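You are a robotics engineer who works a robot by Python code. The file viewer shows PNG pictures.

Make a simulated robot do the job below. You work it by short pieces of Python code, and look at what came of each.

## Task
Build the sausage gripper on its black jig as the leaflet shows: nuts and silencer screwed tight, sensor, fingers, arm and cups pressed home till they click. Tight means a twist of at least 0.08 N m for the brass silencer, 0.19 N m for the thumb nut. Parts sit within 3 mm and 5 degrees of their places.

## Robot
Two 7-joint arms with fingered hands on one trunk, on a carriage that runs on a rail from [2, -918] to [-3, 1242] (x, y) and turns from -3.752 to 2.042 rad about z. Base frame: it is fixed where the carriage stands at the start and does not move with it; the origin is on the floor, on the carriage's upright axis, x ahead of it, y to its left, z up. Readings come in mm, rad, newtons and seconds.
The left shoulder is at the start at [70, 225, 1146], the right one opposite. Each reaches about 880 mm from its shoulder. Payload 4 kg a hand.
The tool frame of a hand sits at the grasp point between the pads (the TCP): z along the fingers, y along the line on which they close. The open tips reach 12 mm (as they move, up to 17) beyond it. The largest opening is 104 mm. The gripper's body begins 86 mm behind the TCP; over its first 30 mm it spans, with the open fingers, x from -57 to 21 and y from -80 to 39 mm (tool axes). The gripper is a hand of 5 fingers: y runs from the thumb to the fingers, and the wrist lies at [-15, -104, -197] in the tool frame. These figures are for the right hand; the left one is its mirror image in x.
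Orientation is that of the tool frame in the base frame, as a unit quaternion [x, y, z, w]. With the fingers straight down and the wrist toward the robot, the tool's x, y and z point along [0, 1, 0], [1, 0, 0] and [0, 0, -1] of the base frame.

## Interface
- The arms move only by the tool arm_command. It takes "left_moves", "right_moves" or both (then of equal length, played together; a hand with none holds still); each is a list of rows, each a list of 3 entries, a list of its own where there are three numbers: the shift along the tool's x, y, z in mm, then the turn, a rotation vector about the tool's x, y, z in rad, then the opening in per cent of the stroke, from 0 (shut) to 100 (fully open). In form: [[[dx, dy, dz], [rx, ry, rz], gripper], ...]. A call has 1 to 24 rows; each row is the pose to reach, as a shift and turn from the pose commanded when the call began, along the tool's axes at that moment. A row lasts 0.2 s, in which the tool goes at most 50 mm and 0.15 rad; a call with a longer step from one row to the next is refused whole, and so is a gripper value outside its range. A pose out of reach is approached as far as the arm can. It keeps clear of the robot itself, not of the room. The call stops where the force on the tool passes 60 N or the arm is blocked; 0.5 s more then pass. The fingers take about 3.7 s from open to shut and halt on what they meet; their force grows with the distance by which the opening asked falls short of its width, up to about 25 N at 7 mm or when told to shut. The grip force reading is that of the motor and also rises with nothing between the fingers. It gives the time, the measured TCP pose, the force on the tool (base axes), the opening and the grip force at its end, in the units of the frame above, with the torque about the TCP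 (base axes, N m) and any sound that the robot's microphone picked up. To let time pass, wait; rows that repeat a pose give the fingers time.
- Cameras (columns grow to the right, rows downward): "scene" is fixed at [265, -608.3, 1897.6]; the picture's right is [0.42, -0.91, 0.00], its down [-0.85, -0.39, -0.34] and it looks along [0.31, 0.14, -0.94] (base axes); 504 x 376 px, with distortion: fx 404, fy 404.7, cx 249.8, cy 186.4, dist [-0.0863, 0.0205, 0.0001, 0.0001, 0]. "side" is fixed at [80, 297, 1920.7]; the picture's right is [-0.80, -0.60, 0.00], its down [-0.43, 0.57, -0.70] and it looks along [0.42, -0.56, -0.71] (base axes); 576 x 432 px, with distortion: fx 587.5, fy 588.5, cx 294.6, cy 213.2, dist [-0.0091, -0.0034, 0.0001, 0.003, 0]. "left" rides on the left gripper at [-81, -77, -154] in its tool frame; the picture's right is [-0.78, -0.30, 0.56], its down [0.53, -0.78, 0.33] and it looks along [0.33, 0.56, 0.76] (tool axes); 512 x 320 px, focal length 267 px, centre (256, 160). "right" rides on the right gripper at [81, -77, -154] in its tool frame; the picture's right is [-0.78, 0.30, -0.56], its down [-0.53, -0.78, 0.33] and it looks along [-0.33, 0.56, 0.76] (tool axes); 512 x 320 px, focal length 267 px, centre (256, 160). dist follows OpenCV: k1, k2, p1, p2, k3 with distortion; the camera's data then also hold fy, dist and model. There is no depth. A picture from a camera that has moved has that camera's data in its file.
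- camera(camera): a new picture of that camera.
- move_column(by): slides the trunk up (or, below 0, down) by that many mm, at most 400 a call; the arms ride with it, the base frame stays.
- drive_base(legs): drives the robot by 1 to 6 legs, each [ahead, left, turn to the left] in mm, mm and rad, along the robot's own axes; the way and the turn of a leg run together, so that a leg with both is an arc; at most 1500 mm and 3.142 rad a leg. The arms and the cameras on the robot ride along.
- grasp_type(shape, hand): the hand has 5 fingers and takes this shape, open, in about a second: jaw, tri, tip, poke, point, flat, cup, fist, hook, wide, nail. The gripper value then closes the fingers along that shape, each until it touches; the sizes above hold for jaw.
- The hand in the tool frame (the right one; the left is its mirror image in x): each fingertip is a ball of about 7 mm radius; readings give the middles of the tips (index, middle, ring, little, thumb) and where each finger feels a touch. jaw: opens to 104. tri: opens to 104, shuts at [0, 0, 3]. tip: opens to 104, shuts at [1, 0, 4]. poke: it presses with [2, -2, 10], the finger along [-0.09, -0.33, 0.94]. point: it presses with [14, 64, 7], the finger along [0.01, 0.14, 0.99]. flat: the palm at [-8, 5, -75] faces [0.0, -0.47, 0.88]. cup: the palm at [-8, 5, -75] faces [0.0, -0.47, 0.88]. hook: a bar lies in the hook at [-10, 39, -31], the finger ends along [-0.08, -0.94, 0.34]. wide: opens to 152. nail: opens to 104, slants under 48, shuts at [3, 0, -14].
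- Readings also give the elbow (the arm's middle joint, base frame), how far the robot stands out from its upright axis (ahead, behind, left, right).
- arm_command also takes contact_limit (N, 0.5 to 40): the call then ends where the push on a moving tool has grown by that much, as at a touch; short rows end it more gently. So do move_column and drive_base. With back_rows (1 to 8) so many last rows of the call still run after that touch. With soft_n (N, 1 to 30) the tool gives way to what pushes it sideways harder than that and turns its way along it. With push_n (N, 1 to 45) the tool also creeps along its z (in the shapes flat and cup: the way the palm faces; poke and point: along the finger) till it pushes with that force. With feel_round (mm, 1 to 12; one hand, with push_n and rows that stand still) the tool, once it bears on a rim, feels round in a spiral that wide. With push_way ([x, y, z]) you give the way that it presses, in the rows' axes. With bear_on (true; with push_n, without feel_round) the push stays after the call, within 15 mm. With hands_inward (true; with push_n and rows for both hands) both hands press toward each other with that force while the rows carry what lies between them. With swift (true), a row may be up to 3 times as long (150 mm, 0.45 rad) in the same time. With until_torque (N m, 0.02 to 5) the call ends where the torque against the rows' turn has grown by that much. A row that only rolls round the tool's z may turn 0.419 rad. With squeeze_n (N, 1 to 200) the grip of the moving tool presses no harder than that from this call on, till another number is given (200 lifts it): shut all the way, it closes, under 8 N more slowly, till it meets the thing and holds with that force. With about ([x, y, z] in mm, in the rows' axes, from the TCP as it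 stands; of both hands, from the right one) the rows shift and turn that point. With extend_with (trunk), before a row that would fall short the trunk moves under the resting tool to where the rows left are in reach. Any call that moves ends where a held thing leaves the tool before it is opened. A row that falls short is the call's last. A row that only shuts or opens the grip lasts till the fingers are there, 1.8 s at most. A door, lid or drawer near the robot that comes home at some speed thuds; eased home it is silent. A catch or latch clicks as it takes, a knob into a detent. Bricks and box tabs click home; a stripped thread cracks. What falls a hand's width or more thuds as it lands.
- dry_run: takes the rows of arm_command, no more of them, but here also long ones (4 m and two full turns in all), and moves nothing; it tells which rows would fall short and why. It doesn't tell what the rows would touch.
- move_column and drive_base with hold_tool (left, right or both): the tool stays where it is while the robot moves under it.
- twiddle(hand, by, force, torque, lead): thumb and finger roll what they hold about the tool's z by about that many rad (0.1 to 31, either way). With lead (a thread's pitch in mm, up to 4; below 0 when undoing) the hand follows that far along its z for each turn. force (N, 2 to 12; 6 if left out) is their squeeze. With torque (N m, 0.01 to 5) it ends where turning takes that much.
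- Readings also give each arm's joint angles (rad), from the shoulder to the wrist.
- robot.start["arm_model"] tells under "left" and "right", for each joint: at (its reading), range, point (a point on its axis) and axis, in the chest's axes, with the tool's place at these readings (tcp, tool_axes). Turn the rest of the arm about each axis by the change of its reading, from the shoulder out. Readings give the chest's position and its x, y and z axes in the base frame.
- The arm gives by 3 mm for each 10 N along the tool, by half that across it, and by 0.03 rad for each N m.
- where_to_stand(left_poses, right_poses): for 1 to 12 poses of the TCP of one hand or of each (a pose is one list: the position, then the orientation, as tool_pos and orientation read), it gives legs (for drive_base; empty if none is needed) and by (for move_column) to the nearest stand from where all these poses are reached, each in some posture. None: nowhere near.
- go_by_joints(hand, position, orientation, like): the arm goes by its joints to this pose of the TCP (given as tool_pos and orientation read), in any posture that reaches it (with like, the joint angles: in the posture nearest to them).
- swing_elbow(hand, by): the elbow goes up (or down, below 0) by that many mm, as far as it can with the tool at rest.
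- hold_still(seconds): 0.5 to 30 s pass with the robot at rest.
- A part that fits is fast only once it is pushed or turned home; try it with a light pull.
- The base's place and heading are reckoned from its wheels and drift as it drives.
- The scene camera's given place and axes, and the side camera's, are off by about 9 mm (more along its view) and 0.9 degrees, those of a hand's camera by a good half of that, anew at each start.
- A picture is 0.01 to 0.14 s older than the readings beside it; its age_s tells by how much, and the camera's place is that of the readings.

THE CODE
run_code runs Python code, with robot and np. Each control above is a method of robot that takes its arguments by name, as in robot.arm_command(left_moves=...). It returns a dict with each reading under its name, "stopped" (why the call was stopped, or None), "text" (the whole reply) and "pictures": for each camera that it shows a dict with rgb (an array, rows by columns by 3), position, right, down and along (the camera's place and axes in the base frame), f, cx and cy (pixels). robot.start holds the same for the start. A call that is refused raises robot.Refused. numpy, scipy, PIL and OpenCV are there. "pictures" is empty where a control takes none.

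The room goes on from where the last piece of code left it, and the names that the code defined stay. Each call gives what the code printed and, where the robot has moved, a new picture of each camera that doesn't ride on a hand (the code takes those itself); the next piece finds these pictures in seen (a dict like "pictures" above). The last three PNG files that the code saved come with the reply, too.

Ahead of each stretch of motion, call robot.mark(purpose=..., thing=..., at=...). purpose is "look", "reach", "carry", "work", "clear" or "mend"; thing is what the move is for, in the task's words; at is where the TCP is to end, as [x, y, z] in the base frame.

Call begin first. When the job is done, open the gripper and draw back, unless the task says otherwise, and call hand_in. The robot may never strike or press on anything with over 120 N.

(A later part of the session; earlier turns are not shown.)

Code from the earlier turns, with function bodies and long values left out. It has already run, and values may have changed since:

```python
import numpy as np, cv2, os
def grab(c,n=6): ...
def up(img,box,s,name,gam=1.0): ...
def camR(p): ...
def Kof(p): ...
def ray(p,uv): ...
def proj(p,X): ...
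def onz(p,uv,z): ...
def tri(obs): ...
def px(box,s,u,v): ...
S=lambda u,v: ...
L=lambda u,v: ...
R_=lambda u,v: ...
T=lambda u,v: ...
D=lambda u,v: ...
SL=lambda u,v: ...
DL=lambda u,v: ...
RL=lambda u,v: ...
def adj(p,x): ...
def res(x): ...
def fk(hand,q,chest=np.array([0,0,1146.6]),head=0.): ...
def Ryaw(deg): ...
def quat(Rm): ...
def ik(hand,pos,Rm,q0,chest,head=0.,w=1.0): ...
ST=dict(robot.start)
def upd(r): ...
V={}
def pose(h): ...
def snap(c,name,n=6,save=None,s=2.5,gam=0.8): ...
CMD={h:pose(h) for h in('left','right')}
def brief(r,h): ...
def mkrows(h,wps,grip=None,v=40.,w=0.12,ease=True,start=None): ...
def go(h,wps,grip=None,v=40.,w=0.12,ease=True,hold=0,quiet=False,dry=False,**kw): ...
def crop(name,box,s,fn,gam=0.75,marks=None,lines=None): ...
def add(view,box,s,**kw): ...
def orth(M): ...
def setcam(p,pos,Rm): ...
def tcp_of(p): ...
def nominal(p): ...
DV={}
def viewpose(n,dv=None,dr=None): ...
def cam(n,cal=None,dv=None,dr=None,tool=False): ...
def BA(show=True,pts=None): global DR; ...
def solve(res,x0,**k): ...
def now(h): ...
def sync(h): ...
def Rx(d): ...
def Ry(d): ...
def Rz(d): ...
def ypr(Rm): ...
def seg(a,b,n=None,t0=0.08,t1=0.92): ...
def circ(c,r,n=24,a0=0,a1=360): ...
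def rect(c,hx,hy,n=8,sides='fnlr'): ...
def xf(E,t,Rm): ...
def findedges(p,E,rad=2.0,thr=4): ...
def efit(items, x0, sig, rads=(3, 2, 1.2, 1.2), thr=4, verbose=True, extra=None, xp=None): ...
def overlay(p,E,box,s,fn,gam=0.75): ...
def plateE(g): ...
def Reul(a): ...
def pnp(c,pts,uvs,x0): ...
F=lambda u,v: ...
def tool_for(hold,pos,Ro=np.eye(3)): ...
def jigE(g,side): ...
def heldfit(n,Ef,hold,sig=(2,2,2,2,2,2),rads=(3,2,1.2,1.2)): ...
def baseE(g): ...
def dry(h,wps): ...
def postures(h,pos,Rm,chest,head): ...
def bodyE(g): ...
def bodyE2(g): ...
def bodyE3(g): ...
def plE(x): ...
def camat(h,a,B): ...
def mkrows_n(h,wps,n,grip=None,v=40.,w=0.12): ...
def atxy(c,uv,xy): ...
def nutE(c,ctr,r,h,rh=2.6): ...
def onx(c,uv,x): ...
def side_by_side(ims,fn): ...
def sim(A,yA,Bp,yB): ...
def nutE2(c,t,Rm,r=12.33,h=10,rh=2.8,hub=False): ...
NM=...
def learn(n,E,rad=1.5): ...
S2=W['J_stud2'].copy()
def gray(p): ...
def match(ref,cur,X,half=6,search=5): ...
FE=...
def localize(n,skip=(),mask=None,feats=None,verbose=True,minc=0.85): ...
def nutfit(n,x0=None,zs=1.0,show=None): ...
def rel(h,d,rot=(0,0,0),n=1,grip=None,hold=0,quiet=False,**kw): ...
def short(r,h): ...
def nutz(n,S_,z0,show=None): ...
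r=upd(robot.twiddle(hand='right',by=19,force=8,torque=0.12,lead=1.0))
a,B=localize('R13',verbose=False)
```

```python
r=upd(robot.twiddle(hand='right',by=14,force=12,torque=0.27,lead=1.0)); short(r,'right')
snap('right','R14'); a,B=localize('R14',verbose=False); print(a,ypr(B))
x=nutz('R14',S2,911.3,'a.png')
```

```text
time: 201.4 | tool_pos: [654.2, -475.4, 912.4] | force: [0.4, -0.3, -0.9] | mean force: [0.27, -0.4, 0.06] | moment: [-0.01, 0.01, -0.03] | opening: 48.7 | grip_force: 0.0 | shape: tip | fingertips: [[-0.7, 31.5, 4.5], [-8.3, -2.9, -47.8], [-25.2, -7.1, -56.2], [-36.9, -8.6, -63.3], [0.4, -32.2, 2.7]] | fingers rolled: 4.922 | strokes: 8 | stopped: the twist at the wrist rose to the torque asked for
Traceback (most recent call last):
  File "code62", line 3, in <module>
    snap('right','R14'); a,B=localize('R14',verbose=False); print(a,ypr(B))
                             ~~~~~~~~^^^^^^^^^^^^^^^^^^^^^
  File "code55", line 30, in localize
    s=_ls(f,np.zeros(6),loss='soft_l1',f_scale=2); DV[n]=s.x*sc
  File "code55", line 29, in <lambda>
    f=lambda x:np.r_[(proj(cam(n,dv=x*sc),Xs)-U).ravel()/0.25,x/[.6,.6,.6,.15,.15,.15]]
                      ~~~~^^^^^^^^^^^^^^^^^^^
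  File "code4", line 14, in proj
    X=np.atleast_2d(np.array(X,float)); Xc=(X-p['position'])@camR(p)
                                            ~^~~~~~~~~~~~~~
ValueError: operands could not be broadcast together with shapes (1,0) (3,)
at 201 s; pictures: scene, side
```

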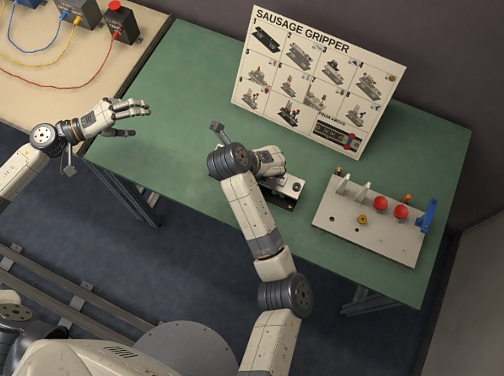

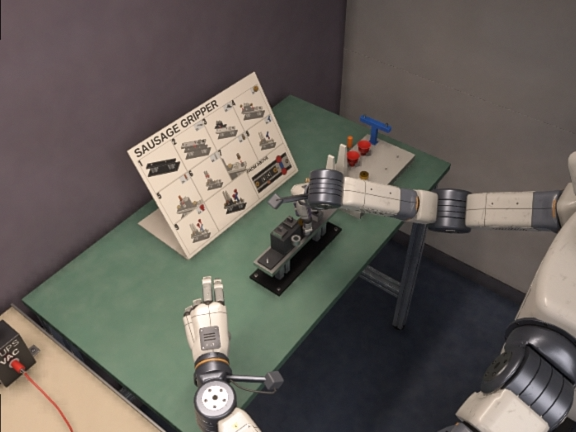

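```python
print(ST['text']); a,B=viewpose('R14'); print(a,ypr(B))
snap('left','L21'); DV['L21']=DV['L18']
crop('R14',(0,0,512,320),2.5,'a.png',0.6); crop('L21',(385,0,512,200),5,'b.png',0.7);
```

```text
time: 201.4
left_tool_pos: [611.3, -134.1, 983.6]
left_orientation: [0.816, 0.356, 0.185, 0.417]
left_force: [-0.9, 0.5, 0.2]
left_mean force: [0.09, -0.03, -0.05]
left_moment: [-0.02, 0.01, -0.02]
left_opening: 80.7
left_grip_force: 0.1
left_shape: tri
left_fingertips: [[-8.6, 49.2, 4.8], [7.7, 48.9, 3.5], [25.7, -7.4, -55.2], [37.0, -7.8, -61.5], [0.1, -50.4, 3.2]]
left_joint angles: [0.386, 1.127, -0.403, 1.644, -0.449, 0.515, 1.627]
left_elbow: [139.6, 82.3, 1007.9]
right_tool_pos: [654.2, -475.4, 912.4]
right_orientation: [0.895, 0.447, 0.005, 0.0]
right_force: [0.4, -0.3, -0.9]
right_mean force: [0.27, -0.4, 0.06]
right_moment: [-0.01, 0.01, -0.03]
right_opening: 48.7
right_grip_force: 0.0
right_shape: tip
right_fingertips: [[-0.7, 31.5, 4.5], [-8.3, -2.9, -47.8], [-25.2, -7.1, -56.2], [-36.9, -8.6, -63.3], [0.4, -32.2, 2.7]]
right_joint angles: [1.028, -0.021, -0.812, 1.311, 0.052, -1.916, 1.274]
right_elbow: [368.5, -647.8, 980.5]
trunk travel left (down, up): [-639.0, 301.0]
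robot x, y, heading: [-3.0, -446.4, 0.005]
stands out: [702.0, 228.0, 1909.0, 692.0]
chest position: [1.8, -447.9, 1143.4]
chest axes: [[1.0, 0.0044, 0.0], [-0.0044, 1.0, 0.0], [0.0, 0.0, 1.0]]
fingers rolled: 4.922
strokes: 8
stopped: the twist at the wrist rose to the torque asked for
[ 655.18 -474.1   912.61] [-36.88  -0.32   0.47]
at 201 s; pictures: a.png, b.png
```

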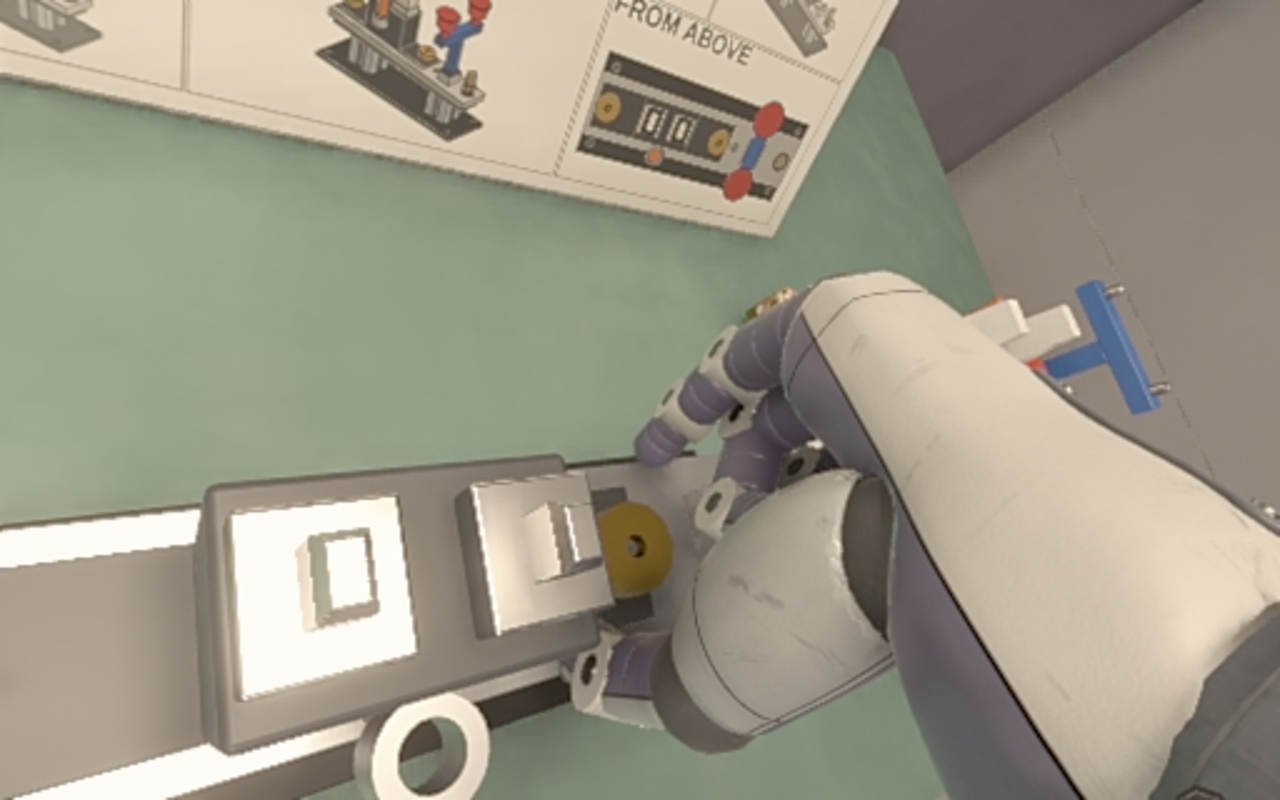

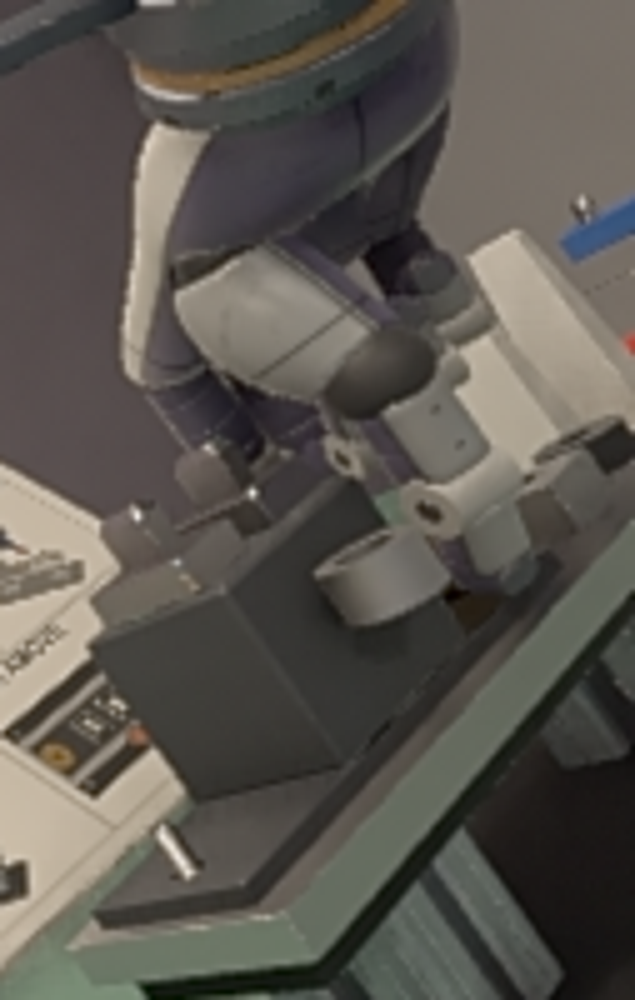

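```python
crop('R14',(220,0,340,90),10,'c.png',1.0)
sync('right')
go('right',[((651.3,-474.3,911.0),Ryaw(-10)),((651.2,-473.9,910.5),Ryaw(22))],grip=33,w=0.13,quiet=True); short(ST,'right')
snap('right','R15'); a,B=localize('R15',verbose=True); print(a,ypr(B))
x=nutz('R15',S2,911.3,'a.png')
```

```text
stopped: None | err [-1.2 -1.7  0.4] [ 0.09 -0.06  0.17]
time: 203.7 | tool_pos: [650.0, -475.6, 910.9] | force: [0.8, -0.4, 0.4] | moment: [0.01, 0.01, -0.02] | opening: 31.7 | grip_force: 0.0 | shape: tip | fingertips: [[1.0, 22.8, 4.3], [-8.6, -4.9, -47.0], [-24.8, -8.1, -55.0], [-35.9, -7.4, -61.8], [0.4, -24.9, 3.3]]
dv [-0.12  0.85 -1.11 -0.17 -0.27  0.55] {'J_nl': 0.46, 'J_fl': 1.29, 'J_ring': 0.08, 'jig_scr_nl': 1.72, 'jig_b_nl': 1.88, 'J_j1nr': 0.08, 'J_j2nl': 0.33, 'J_j2nr': 0.79, 'J_port': 0.28, 'fl_nl': 0.5}
[ 650.12 -474.84  910.  ] [22.4  -0.12 -0.23]
fit [ 650.63 -474.26  912.39   -0.89   -1.38] 
 sd [0.03 0.03 0.09 0.55 0.5 ] 
 n/med [(52, 0.25)]
at 204 s; pictures: scene, side, c.png, a.png
```

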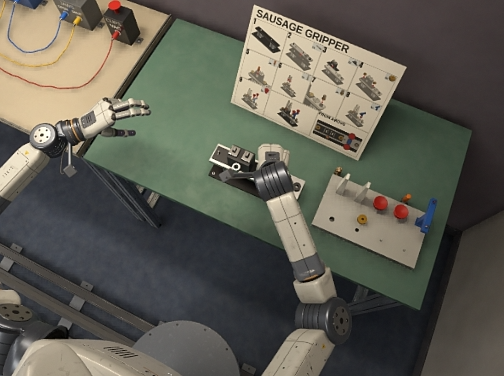

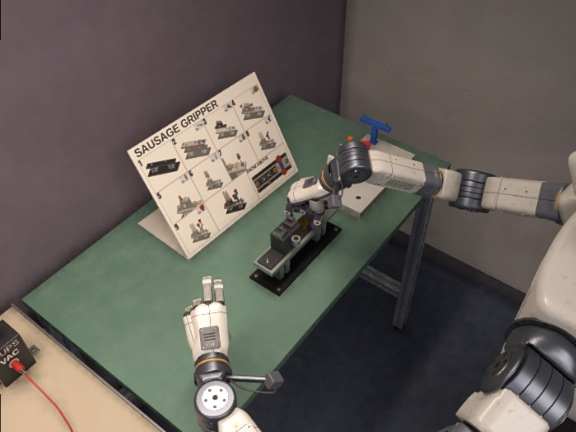

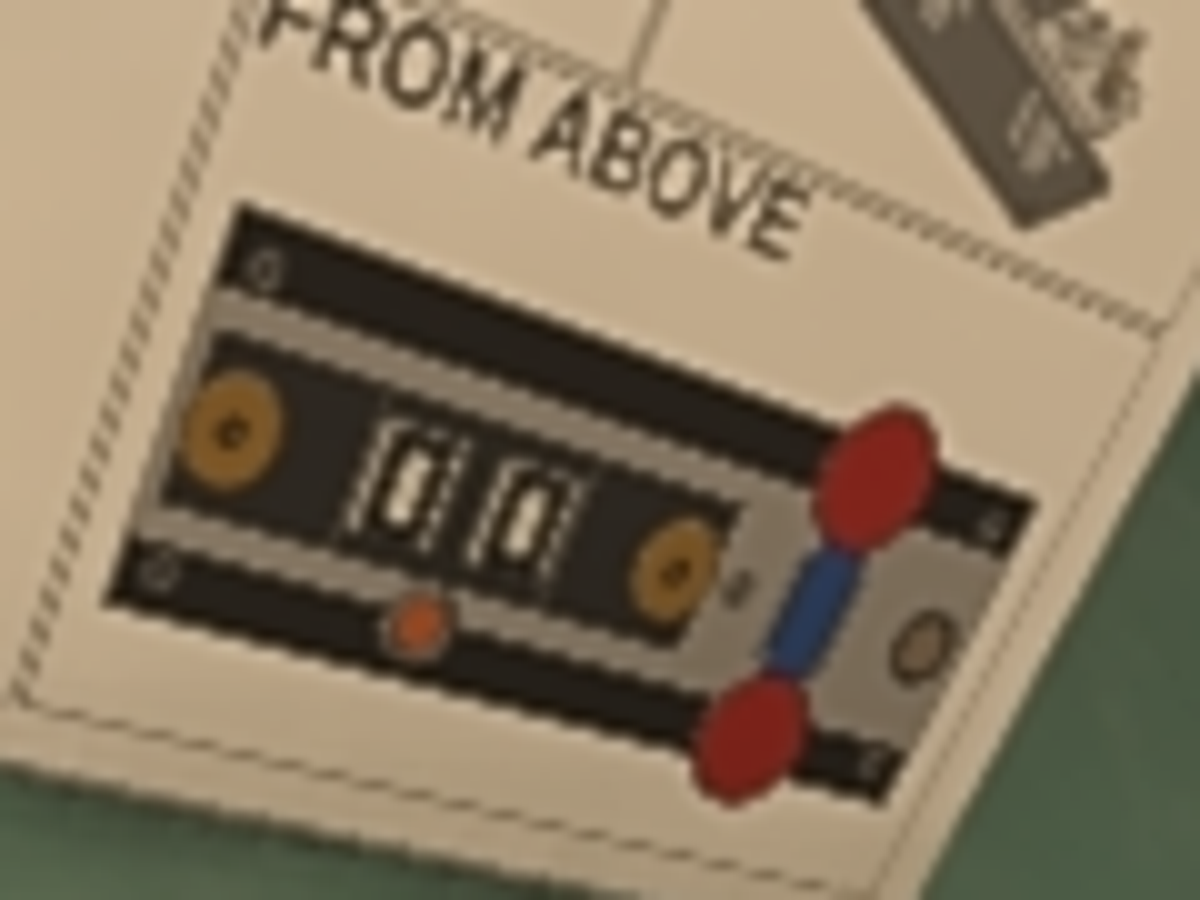

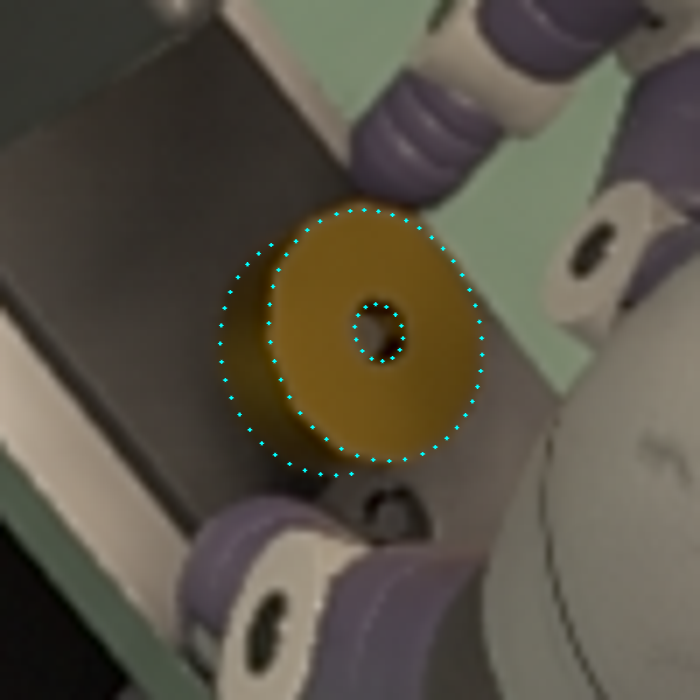

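```python
rel('right',[0.4,0.6,0.3],grip=0,hold=2,squeeze_n=200)
snap('right','R16')
rel('right',[0,0,0],rot=[0,0,-30],n=20,until_torque=0.26)
print(ypr(pose('right')[1]))
snap('right','R17')
side_by_side([crop(n,(210,175,290,255),6,None,0.6) for n in('R15','R16','R17')],'a.png')
```

```text
time: 209.5 | tool_pos: [650.2, -475.5, 910.5] | force: [0.8, -2.3, 0.3] | mean force: [1.2, -2.51, 0.33] | moment: [0.07, -0.23, -0.11] | opening: 16.7 | grip_force: 25.0 | shape: tip | fingertips: [[-0.3, 20.0, 5.2], [-7.5, -1.4, -60.0], [-25.6, -4.2, -64.4], [-37.3, -4.0, -69.8], [-0.1, -15.5, 3.5]] | touch: [[2.3, 22.1, 13.4], -, -, -, [-0.2, -12.2, 2.9]]
time: 215.5 | tool_pos: [652.1, -479.5, 909.8] | force: [-0.1, -8.4, 1.8] | moment: [-0.03, 0.02, 0.2] | opening: 15.2 | grip_force: 24.9 | shape: tip | fingertips: [[0.4, 14.0, 4.4], [-7.5, -1.4, -60.0], [-25.6, -4.2, -64.4], [-37.3, -4.0, -69.8], [-1.2, -16.0, 2.6]] | touch: [[1.2, 9.8, 4.2], -, -, -, [0.1, -12.7, 2.2]]
[-7.7  -0.04 -0.65]
at 216 s; pictures: scene, side, a.png
```

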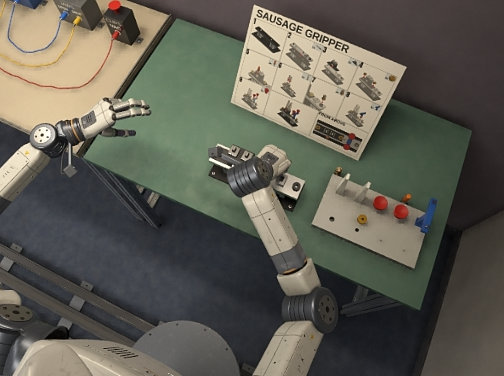

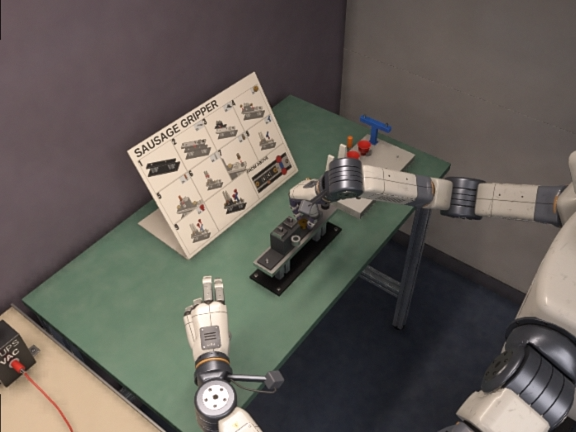

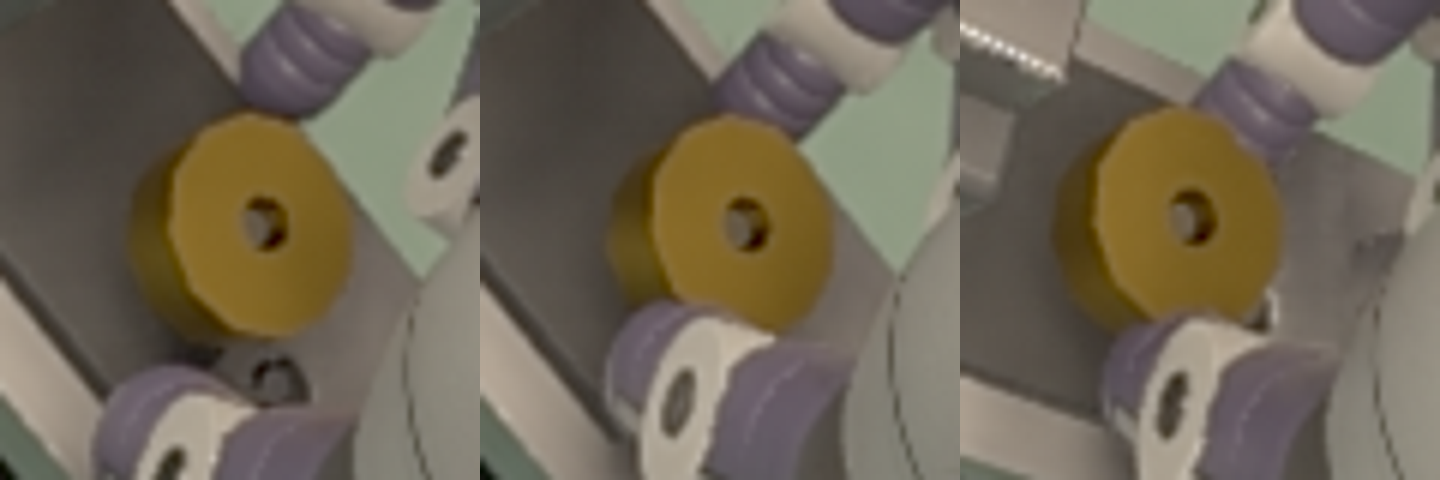

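```python
def phase(n,ctr):
    # angle (deg, mod 30) of the nut's corners in the base frame
    c=dict(cam(n)); c['mask']=NM; c['eg']=0.6
    E=circ(ctr,12.33,180); m,nr,g=findedges(c,E,1.5,3)
    Pw=np.array([onz(c,q,ctr[2]) for q in m[g]])[:,:2]-ctr[:2]; th=np.arctan2(Pw[:,1],Pw[:,0]); r=np.hypot(*Pw.T)
    A=np.c_[np.ones_like(th),np.cos(th),np.sin(th),np.cos(2*th),np.sin(2*th),np.cos(3*th),np.sin(3*th),np.cos(12*th),np.sin(12*th)]
    k=np.linalg.lstsq(A,r,rcond=None)[0]
    return round(np.degrees(np.arctan2(k[-1],k[-2]))/12%30,1),round(np.hypot(k[-1],k[-2]),2)
def nutxy(n,z):
    V[n]['mask']=NM; c=cam(n); a,B=viewpose(n)
    # dark bore as a start
    g=gray(c); u0,v0=proj(c,np.r_[a[:2],z])[0]; f=c['fl']
    m=((f[...,0]-f[...,2])>45)&(f[...,0]>f[...,1]); m[:int(v0-28)]=0; m[int(v0+28):]=0; m[:,:int(u0-32)]=0; m[:,int(u0+26):]=0
    from scipy.ndimage import binary_fill_holes
    hole=binary_fill_holes(m)&~m; ys,xs=np.nonzero(hole)
    x0=onz(c,(xs.mean(),ys.mean()),z) if len(xs) else np.r_[a[:2],z]
    x=efit([(c,lambda x:nutE2(c,x[:3],np.eye(3)))],x0,[2,2,.01],rads=(2,1.2,1),verbose=False)
    return x,x-a
for n in('R15','R16','R17'):
    x,d=nutxy(n,911.8); print(n,x,d,phase(n,x))
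rel('right',[0,0,0],grip=33,hold=1)
sync('right')
go('right',[((651.2,-474.0,912.6),Ryaw(24))],w=0.13,quiet=True)
snap('right','R18'); x,d=nutxy('R18',911.8); print(viewpose('R18')[0],x,d,phase('R18',x))
a,B=localize('R18',skip=[k for _,k,_,_ in FE if not k.startswith('jig')]); print(a)
```

```text
R15 [ 650.96 -474.42  911.8 ] [0.84 0.42 1.8 ] (np.float64(24.2), np.float64(0.1))
R16 [ 652.3  -475.19  911.8 ] [0.99 0.07 1.43] (np.float64(28.7), np.float64(0.08))
R17 [ 652.3  -474.48  911.8 ] [-0.02  4.9   2.39] (np.float64(21.9), np.float64(0.14))
time: 217.5 | tool_pos: [652.3, -477.2, 910.5] | force: [-0.2, -0.2, 0.7] | mean force: [-0.62, -1.63, 0.17] | moment: [0.02, -0.01, -0.01] | opening: 36.7 | grip_force: 0.1 | shape: tip | fingertips: [[0.2, 25.1, 4.0], [-9.3, -4.5, -47.1], [-25.6, -7.2, -55.5], [-35.9, -9.4, -62.8], [0.0, -26.0, 2.9]]
stopped: None | err [-1.5  2.6  0.1] [ 0.16  0.03 -0.24]
[ 649.79 -471.01  912.53] [ 652.2  -473.52  911.8 ] [ 2.41 -2.52 -0.73] (np.float64(25.0), np.float64(0.09))
dv [-0.22 -0.65 -0.36 -0.06  0.    0.03] {'jig_scr_nl': 0.11, 'jig_b_nl': 0.1}
[ 649.57 -471.66  912.16]
at 219 s; pictures: scene, side
```

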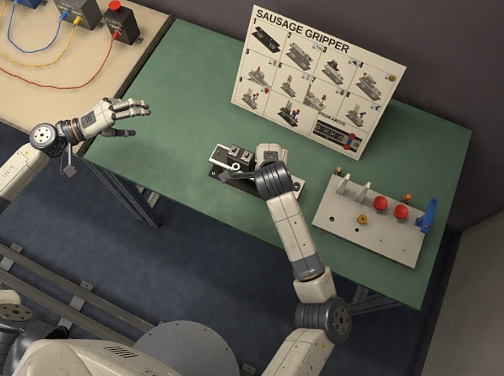

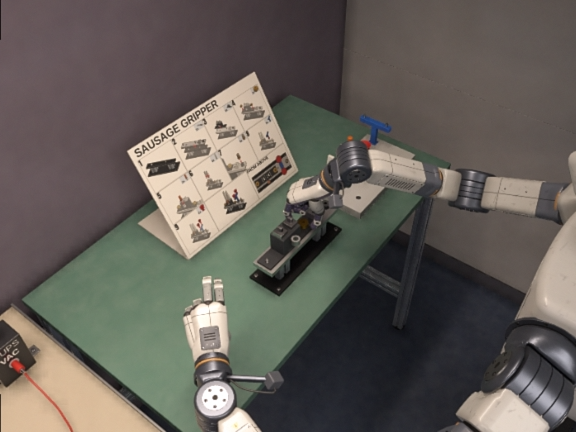

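```python
rel('right',[2.2,-2.8,0],n=1,quiet=True)
snap('right','R19'); x,d=nutxy('R19',911.8); print(d,phase('R19',x))
rel('right',[0,0,0],grip=0,hold=2)
snap('right','R20'); x,d=nutxy('R20',911.8); print(d,phase('R20',x))
rel('right',[0,0,0],rot=[0,0,-10],n=6,until_torque=0.27)
snap('right','R21'); x,d=nutxy('R21',911.8); print(d,phase('R21',x),ypr(pose('right')[1]))
side_by_side([crop(n,(210,175,290,255),6,None,0.6) for n in('R19','R20','R21')],'a.png')
```

```text
[ 0.51 -0.43 -0.07] (np.float64(25.1), np.float64(0.1))
time: 221.6 | tool_pos: [650.8, -473.3, 911.7] | force: [-1.7, 1.4, 0.2] | mean force: [-0.27, 0.08, 0.25] | moment: [0.0, -0.01, 0.02] | opening: 18.2 | grip_force: 24.5 | shape: tip | fingertips: [[-0.1, 15.3, 3.0], [-7.4, -3.4, -56.9], [-24.9, -5.8, -63.6], [-37.0, -5.2, -70.1], [-0.9, -16.7, 1.4]] | touch: [[0.1, 11.0, 3.6], -, -, -, [0.1, -12.3, 2.3]]
[ 0.72 -0.63  0.22] (np.float64(20.6), np.float64(0.08))
time: 223.3 | tool_pos: [651.0, -473.0, 911.8] | force: [-1.7, 0.3, -0.5] | moment: [0.02, -0.01, 0.15] | opening: 17.7 | grip_force: 24.6 | shape: tip | fingertips: [[-0.1, 15.3, 3.0], [-8.0, -2.3, -58.9], [-26.5, -3.6, -64.8], [-37.0, -5.2, -70.1], [-4.1, -17.2, 2.0]] | touch: [[-0.9, 11.7, 2.7], -, -, -, [-1.9, -13.3, 2.0]]
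[ 0.91 -2.09  0.25] (np.float64(22.2), np.float64(0.13)) [13.97 -0.13  0.39]
at 223 s; pictures: scene, side, a.png
```

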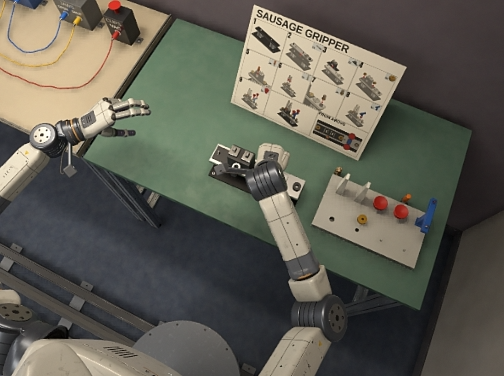

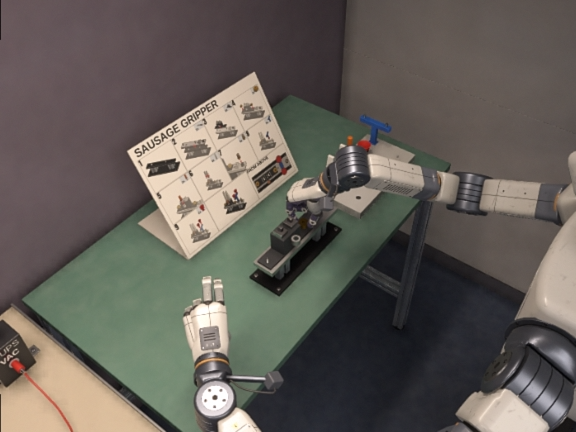

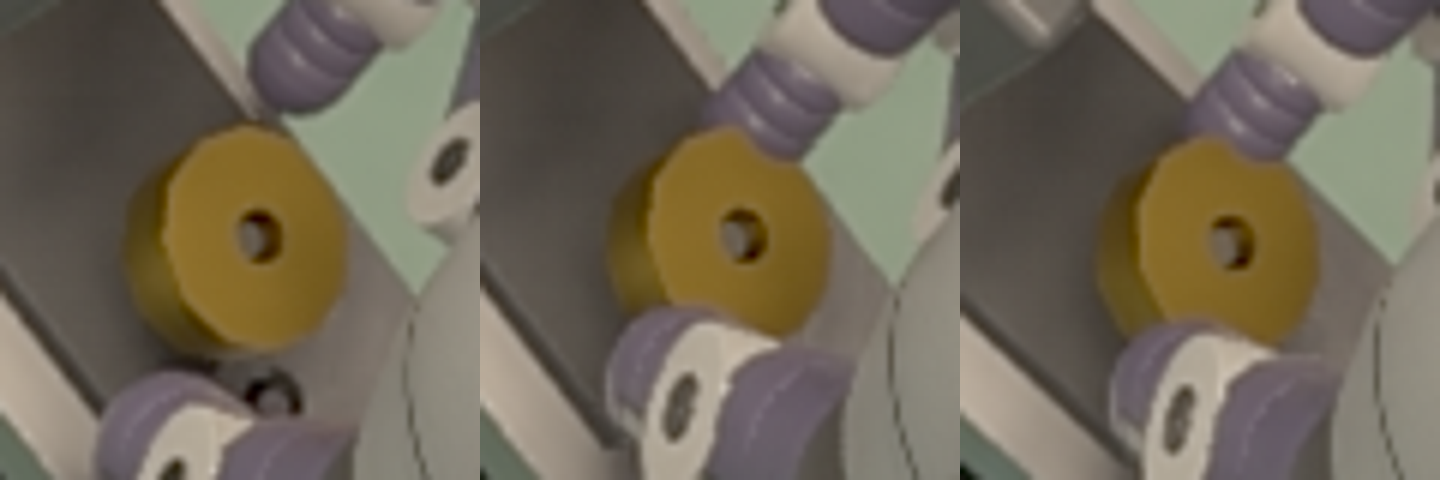

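```python
rel('right',[0,0,0],rot=[0,0,-14],n=8,until_torque=0.13)
snap('right','R22'); x,d=nutxy('R22',911.8); print(d,phase('R22',x),ypr(pose('right')[1]))
side_by_side([crop(n,(210,175,290,255),6,None,0.6) for n in('R21','R22')],'a.png')
```

```text
time: 225.4 | tool_pos: [650.8, -473.5, 911.8] | force: [-1.0, -0.5, -0.1] | moment: [-0.01, 0.01, 0.3] | opening: 18.0 | grip_force: 25.2 | shape: tip | fingertips: [[1.8, 14.3, 2.9], [-8.0, -2.3, -58.9], [-26.5, -3.6, -64.8], [-37.0, -5.2, -70.1], [-4.1, -17.2, 2.0]] | touch: [[-0.3, 12.3, 3.2], -, -, -, [-2.6, -13.1, 2.1]] | stopped in row 6 (right hand): the torque grew by the amount asked; the commanded pose is now the measured one
[ 0.58 -1.64  0.18] (np.float64(24.7), np.float64(0.13)) [ 6.   -0.35  0.47]
at 225 s; pictures: scene, side, a.png
```

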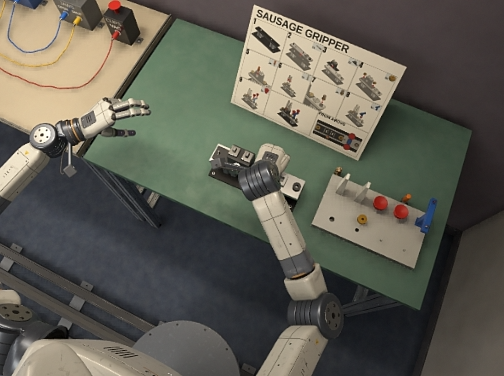

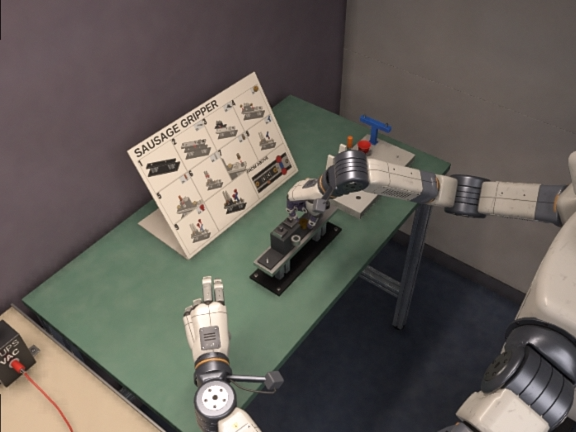

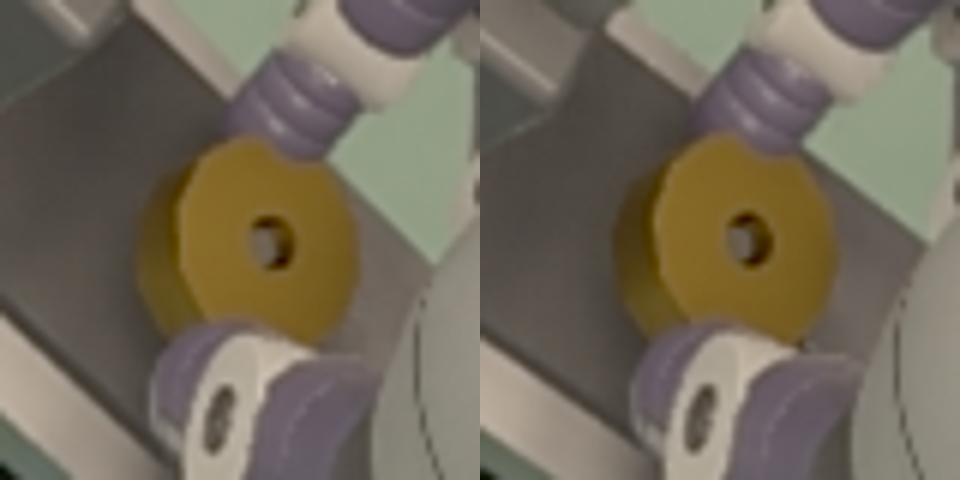

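```python
robot.mark(purpose='clear',thing='thumb nut',at=[645,-490,965])
rel('right',[0,0,0],grip=36,hold=0)
a,B=viewpose('R7')
for nm,u1,u2 in [('iDIP',(240,427),(656,433)),('iPIP',(162,375),(707,374)),('mPIP',(212,350),(729,440)),('mDIP',(288,258),(731,508)),('thIP',(452,270),(604,612))]:
    X,e=tri([(cam('L19'),px((385,0),5,*u1)),(cam('R7'),F(*u2))]); print(nm,B.T@(X-a),e)
c=cam('L19')
for nm,u,xx in [('iMCP',(90,250),12),('iMCPback',(48,215),18),('thMCP',(415,140),5),('thbase',(320,60),10),('littip',(300,190),-30)]:
    o,v=ray(c,px((385,0),5,*u)); o=B.T@(o-a); v=B.T@v; print(nm,o+v*(xx-o[0])/v[0])
```

```text
time: 226.8 | tool_pos: [650.8, -473.4, 912.0] | force: [-0.4, -0.9, -0.8] | mean force: [-0.1, -0.24, -0.22] | moment: [-0.04, 0.01, 0.04] | opening: 40.0 | grip_force: 0.0 | shape: tip | fingertips: [[1.0, 26.2, 4.8], [-8.8, -3.5, -48.1], [-24.7, -5.4, -56.5], [-37.3, -7.2, -62.6], [-0.6, -26.2, 3.0]]
iDIP [ 7.88 26.72 -9.3 ] [0.3, 0.3]
iPIP [ 11.49  34.25 -33.54] [0.6, 0.6]
mPIP [ -2.57  23.35 -30.71] [0.1, 0.1]
mDIP [ -1.01  -1.56 -41.21] [0.8, 0.8]
thIP [  8.56 -27.91 -16.64] [0.0, 0.0]
iMCP [ 12.    30.71 -73.24]
iMCPback [ 18.    32.95 -87.7 ]
thMCP [  5.  -35.9 -48.5]
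thbase [ 10.   -30.29 -78.06]
littip [-30.    -9.95 -53.47]
at 227 s; pictures: scene, side
```

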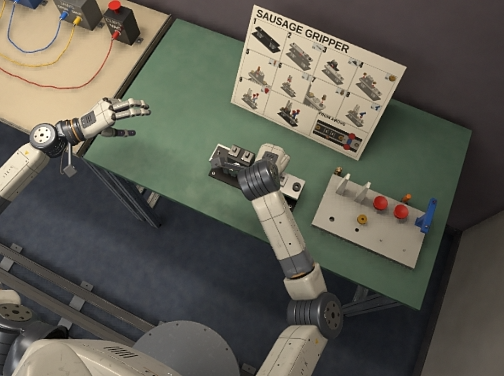

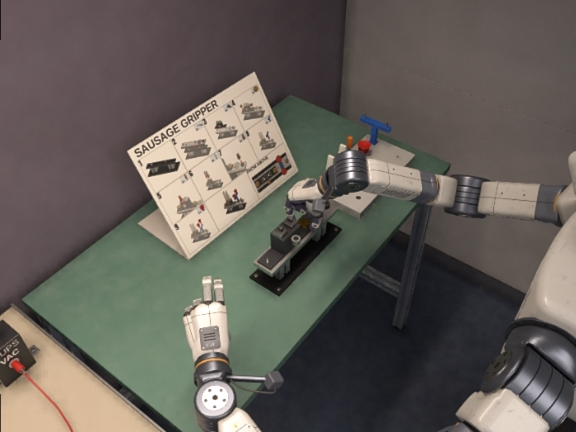

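```python
def handpts(t,curl=0.):
    e=t-16.5; ch_=[]
    ch_.append(('index',[(0.3,t,4,7),(1.5,26.7+.75*e,-9.3-.25*e,7.5),(4.5,34.3+.58*e,-33.5-.1*e,8.5),(10,26,-75,11)]))
    m=np.array([(-8.6,-4,-47,7),(-8.5,4,-32,7.5),(-9,32,-31,8.5),(-8,26,-72,11)])*(1-curl)+curl*np.array([(-9,-3,-58,7),(-8.5,-1.6,-41,7.5),(-9,23.3,-30.7,8.5),(-8,26,-72,11)])
    ch_+= [('middle',m),('ring',m+[-17,-3,-7,0]),('little',(m+[-29,-5,-14,0])+np.array([[0,0,0,0],[-1,0,-2,0],[-3,-8,-2,0],[-9,-4,5,0]]))]
    ch_.append(('thumb',[(0,-t-.5,3,8.5),(0,-27.9-.8*e,-16.6,10),(-3,-36-.45*e,-48,14),(-5,-30,-78,22)]))
    ch_.append(('palm',[(5,5,-100,24),(-35,5,-100,24),(-30,-40,-130,28),(0,-40,-130,28),(-15,-104,-197,48)]))
    ch_.append(('cam',[(81,-77,-160,28),(81,-80,-165,28)]))
    out=[];nm=[]
    for k,c in ch_:
        c=np.array(c,float)
        for i in range(len(c)-1):
            for s in np.linspace(0,1,8): out.append(c[i]*(1-s)+c[i+1]*s); nm.append(k)
    return np.array(out),nm
def sbox(c,h): return lambda P:(lambda q:np.linalg.norm(np.maximum(q,0),axis=1)+np.minimum(q.max(1),0))(np.abs(P-np.array(c,float))-np.array(h,float))
def bx(x,y,z0,z1,hx,hy): return sbox((x,y,(z0+z1)/2),(hx,hy,(z1-z0)/2))
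def cy(x,y,z0,z1,r): return lambda P:(lambda q:np.linalg.norm(np.maximum(q,0),axis=1)+np.minimum(q.max(1),0))(np.c_[np.hypot(P[:,0]-x,P[:,1]-y)-r,np.abs(P[:,2]-(z0+z1)/2)-(z1-z0)/2])
def uni(*fs): return lambda P:np.min([f(P) for f in fs],0)
def wfinger(x,y,z0): return uni(*[bx(x,y,z0,z0+13+92*s,11-2.8*max(0,s-.12),9-5.5*max(0,s-.12)) for s in np.linspace(0,1,9)])
def cup(x,y,zt): return uni(cy(x,y,zt-5,zt,17.7),cy(x,y,zt-22,zt,14.5),cy(x,y,zt-35,zt,9))
ENV={'block':bx(650.7,-405.3,896,946.4,19.3,31.3),'jaws':bx(650.7,-405.3,946,956.8,13,30),'peg1':bx(650.9,-387.3,956,970.5,6,4),'peg2':bx(650.9,-423.3,956,970.5,6,4),'ring':cy(620.9,-405.2,920,935,11),
 'flange':bx(650.7,-405.5,891,896.4,20,80),'plate':bx(650.5,-451,879,891.3,28,130),'sock':bx(650.6,-523.3,891,907,15.5,13.5),'port':cy(650.5,-566.3,891,904,11),'nutB':cy(650.6,-474.3,896,911.5,12.5),
 'wf1':wfinger(711.4,-676,844.7),'wf2':wfinger(711.6,-730.7,844.7),'cup1':cup(711.8,-785.2,879.4),'cup2':cup(712.1,-843.4,879.4),'tray':bx(671.5,-786.5,819,844.7,79.5,145),
 'arm':uni(bx(717,-905,905,918,45,7),bx(717,-905,844,918,9,7),cy(681,-905,918,928,3.5),cy(753,-905,918,928,3.5)),'sensor':cy(762.5,-849.5,819,876.7,6),'sil':cy(766,-652.6,819,857,9),'table':bx(780,-470,780,819.6,290,520)}
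def clear(pos,Rm,t,curl=0.,skip=(),top=3):
    H,nm=handpts(t,curl); Pw=H[:,:3]@Rm.T+np.array(pos,float); o=[]
    for k,f in ENV.items():
        if k in skip: continue
        d=f(Pw)-H[:,3]; i=d.argmin(); o.append((round(float(d[i]),1),k,nm[i]))
    return sorted(o)[:top]
for y in(-60,-40,-15,0,20,35,50): print('pick',y,clear((656.9,-759.4,859.5),Ryaw(y),25.5,0,('tray',)))
for y in(10,20,30,35,40,45,50,60,70): print('stud1',y,clear((650.5,-337.8,912),Ryaw(y),23,0,('flange','plate')),clear((650.5,-337.8,912),Ryaw(y),16.5,1,('flange','plate'),1))
```

```text
pick -60 [(8.9, 'cup1', 'index'), (24.4, 'wf2', 'palm'), (28.4, 'table', 'thumb')]
pick -40 [(0.4, 'cup1', 'index'), (22.9, 'wf2', 'palm'), (28.4, 'table', 'thumb')]
pick -15 [(1.7, 'cup1', 'index'), (16.3, 'wf2', 'index'), (28.4, 'table', 'thumb')]
pick 0 [(6.9, 'cup1', 'middle'), (8.9, 'wf2', 'index'), (28.4, 'table', 'thumb')]
pick 20 [(1.1, 'wf2', 'index'), (10.1, 'cup1', 'ring'), (28.4, 'table', 'thumb')]
pick 35 [(6.2, 'wf2', 'index'), (11.7, 'cup1', 'ring'), (28.4, 'table', 'thumb')]
pick 50 [(8.6, 'wf2', 'middle'), (15.9, 'cup1', 'ring'), (28.4, 'table', 'thumb')]
stud1 10 [(-4.9, 'jaws', 'little'), (-0.1, 'peg1', 'little'), (4.7, 'block', 'ring')] [(-4.6, 'jaws', 'little')]
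stud1 20 [(-4.2, 'jaws', 'little'), (0.3, 'peg1', 'little'), (5.4, 'block', 'little')] [(-0.9, 'jaws', 'little')]
stud1 30 [(-0.4, 'jaws', 'little'), (2.9, 'peg1', 'little'), (6.3, 'block', 'little')] [(3.0, 'jaws', 'little')]
stud1 35 [(2.5, 'jaws', 'little'), (4.4, 'block', 'thumb'), (5.6, 'peg1', 'little')] [(4.5, 'block', 'thumb')]
stud1 40 [(1.2, 'block', 'thumb'), (4.0, 'jaws', 'thumb'), (8.6, 'peg1', 'little')] [(1.9, 'block', 'thumb')]
stud1 45 [(-1.7, 'block', 'thumb'), (1.0, 'jaws', 'thumb'), (6.5, 'peg1', 'thumb')] [(-0.6, 'block', 'thumb')]
stud1 50 [(-4.5, 'block', 'thumb'), (-2.1, 'jaws', 'thumb'), (3.8, 'peg1', 'thumb')] [(-2.7, 'block', 'thumb')]
stud1 60 [(-8.5, 'block', 'thumb'), (-8.3, 'jaws', 'thumb'), (-1.5, 'peg1', 'thumb')] [(-7.7, 'jaws', 'thumb')]
stud1 70 [(-12.6, 'jaws', 'thumb'), (-10.9, 'block', 'thumb'), (-5.7, 'peg1', 'thumb')] [(-9.8, 'jaws', 'thumb')]
at 227 s; pictures: none, as the robot has not moved
```

```python
robot.mark(purpose='reach',thing='thumb nut',at=[656.9,-759.4,859.5])
Rn=Ryaw(40); p,Rm=sync('right')
go('right',[(p+[-2,-4,38],Rm),((632,-620,965),Ryaw(22)),((648,-752,915),Ryaw(38)),((655.5,-759.4,884),Rn)],grip=36,v=36)
snap('right','R23',save='a.png'); x,d=nutxy('R23',859.8); print(x,d)
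```

```text
time: 229.6
right_tool_pos: [657.2, -757.2, 885.0]
right_orientation: [0.419, 0.908, -0.002, 0.0]
right_force: [-0.5, 1.0, 0.2]
right_moment: [0.01, 0.0, 0.0]
right_opening: 40.1
right_grip_force: 0.0
right_shape: tip
right_fingertips: [[1.0, 26.2, 4.8], [-8.4, -4.8, -47.3], [-25.2, -7.1, -55.1], [-36.5, -8.1, -62.0], [-0.6, -26.2, 3.0]]
right_joint angles: [0.852, 0.695, -0.464, 1.328, 1.168, -1.354, -0.485]
right_elbow: [285.1, -879.6, 981.8]
right joints allow a turn about the tool's z of: [3.142, -1.047]
chest position: [0.4, -447.4, 1143.3]
stopped: None | err [1.7 2.2 1. ] [-0.21  0.1   0.46]
[ 657.21 -759.01  859.8 ] [  0.07  -1.68 -24.32]
at 230 s; pictures: scene, side, a.png
```

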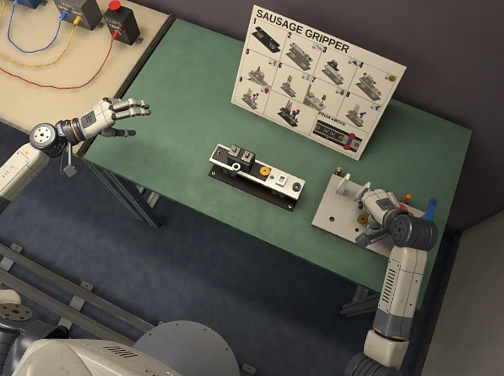

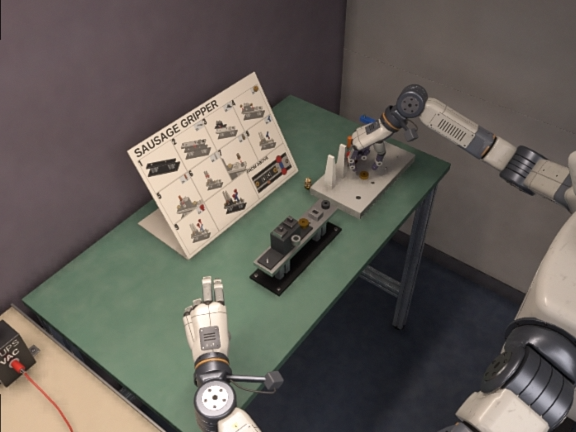

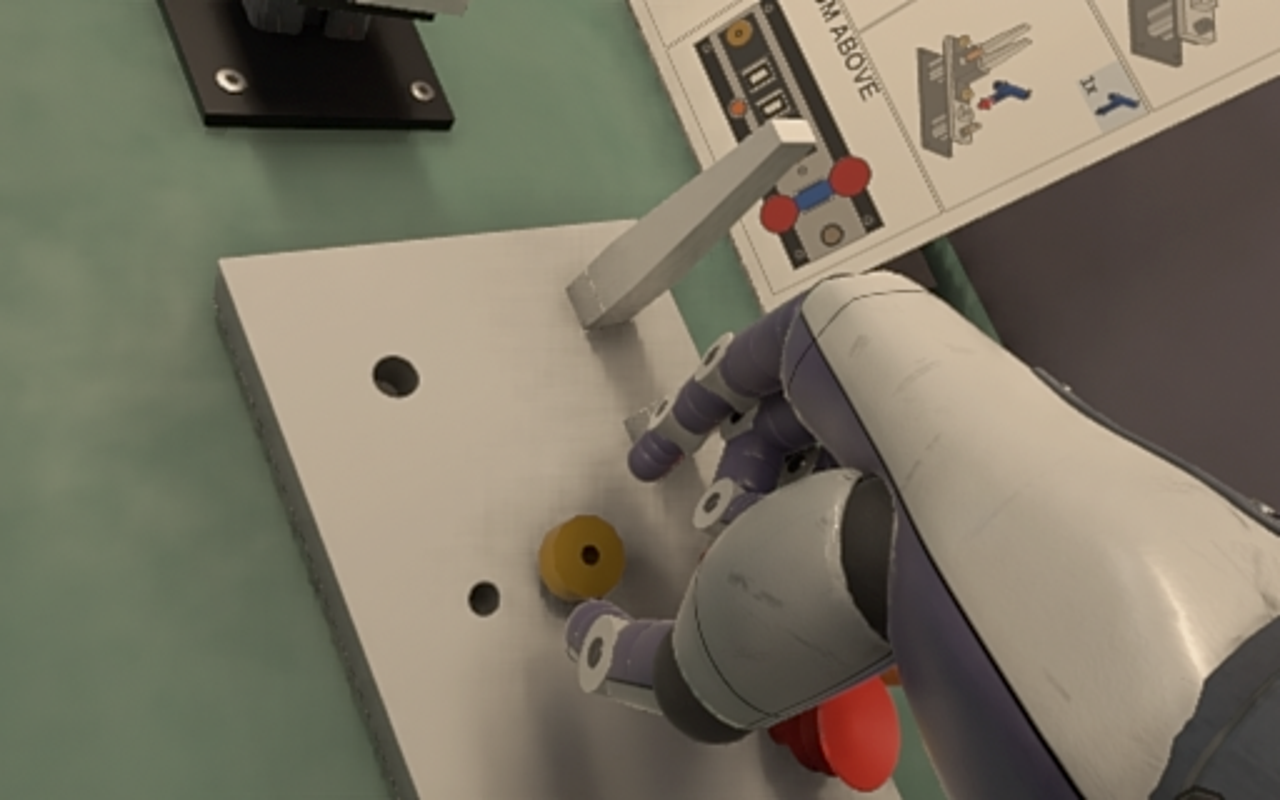

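```python
add('R23',(0,0),2.5,nut1=(591,554),tray_hole2=(484,599),tray_hole=(396,376),tray_nl=(219,259),jig_scr_nr=(232,79),f1_tnl=(772,119),f1_tfl=(806,120),f1_tfr=(817,143),f1_tnr=(782,142),f1_bnl=(565,290),f1_bnr=(585,330))
a,B=viewpose('R23'); CMD['right']=(a,B)
go('right',[(a+[0,-2.2,-10],B),(a+[0,-2.2,-25],B)],v=6,quiet=True)
snap('right','R24'); x,d=nutxy('R24',859.8); a,B=viewpose('R24'); print(a,B.T@d,ST['right_force'])
if np.abs((B.T@d)[:2]).max()<1.5 and abs(d[2]-0.7)<1.5:
    rel('right',[0,0,0],grip=0,hold=2,squeeze_n=12)
    snap('right','R25'); x=nutfit('R25',zs=.3,show='a.png')
```

```text
stopped: None | err [-0.03 -2.27 -0.62] [ 0.09 -0.03 -0.05]
[ 657.64 -761.57  857.9 ] [ 1.86  1.17 -1.91] [0.7, -0.2, -0.2]
at 231 s; pictures: scene, side
```

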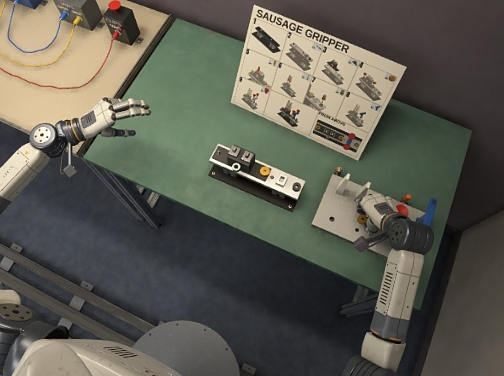

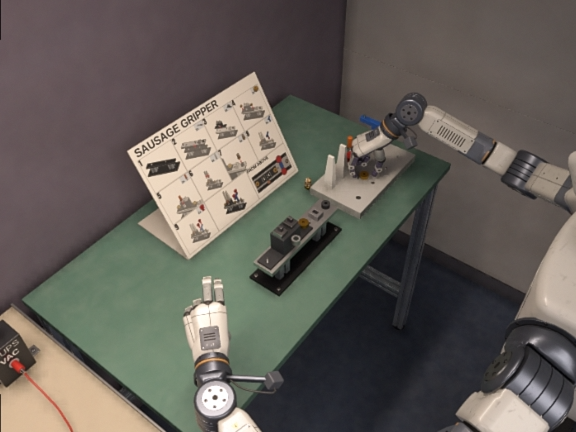

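```python
rel('right',[d[0],d[1],0.8],grip=0,hold=2,squeeze_n=12)
snap('right','R25'); x,d=nutxy('R25',859.8); a,B=viewpose('R25'); print(a,B.T@d)
x=nutfit('R25',x0=np.r_[x,0,0],zs=.1,show='b.png'); NH=B.T@(x[:3]-a)
```

```text
time: 232.0 | tool_pos: [656.8, -759.6, 858.7] | force: [0.8, -0.3, 0.4] | mean force: [0.0, 0.07, 0.13] | moment: [-0.02, 0.0, -0.02] | opening: 21.0 | grip_force: 8.8 | shape: tip | fingertips: [[0.8, 17.1, 4.9], [-8.5, -4.0, -48.0], [-25.2, -7.1, -55.1], [-36.5, -8.1, -62.0], [-0.2, -21.5, 3.2]] | touch: [[-1.4, 11.2, 4.8], -, -, -, [-0.5, -14.0, 2.7]]
[ 657.37 -760.2   859.02] [ 0.06 -1.4  -0.78]
fit [ 656.18 -761.03  859.86   -0.91   -0.85] 
 sd [0.09 0.06 0.1  0.52 0.69] 
 n/med [(54, 0.25)]
in tool [ 0.13 -1.44 -0.84] axis in tool [ 1.1  -0.26] bottom [ 656.42 -761.26  844.87]
at 232 s; pictures: scene, side, b.png
```

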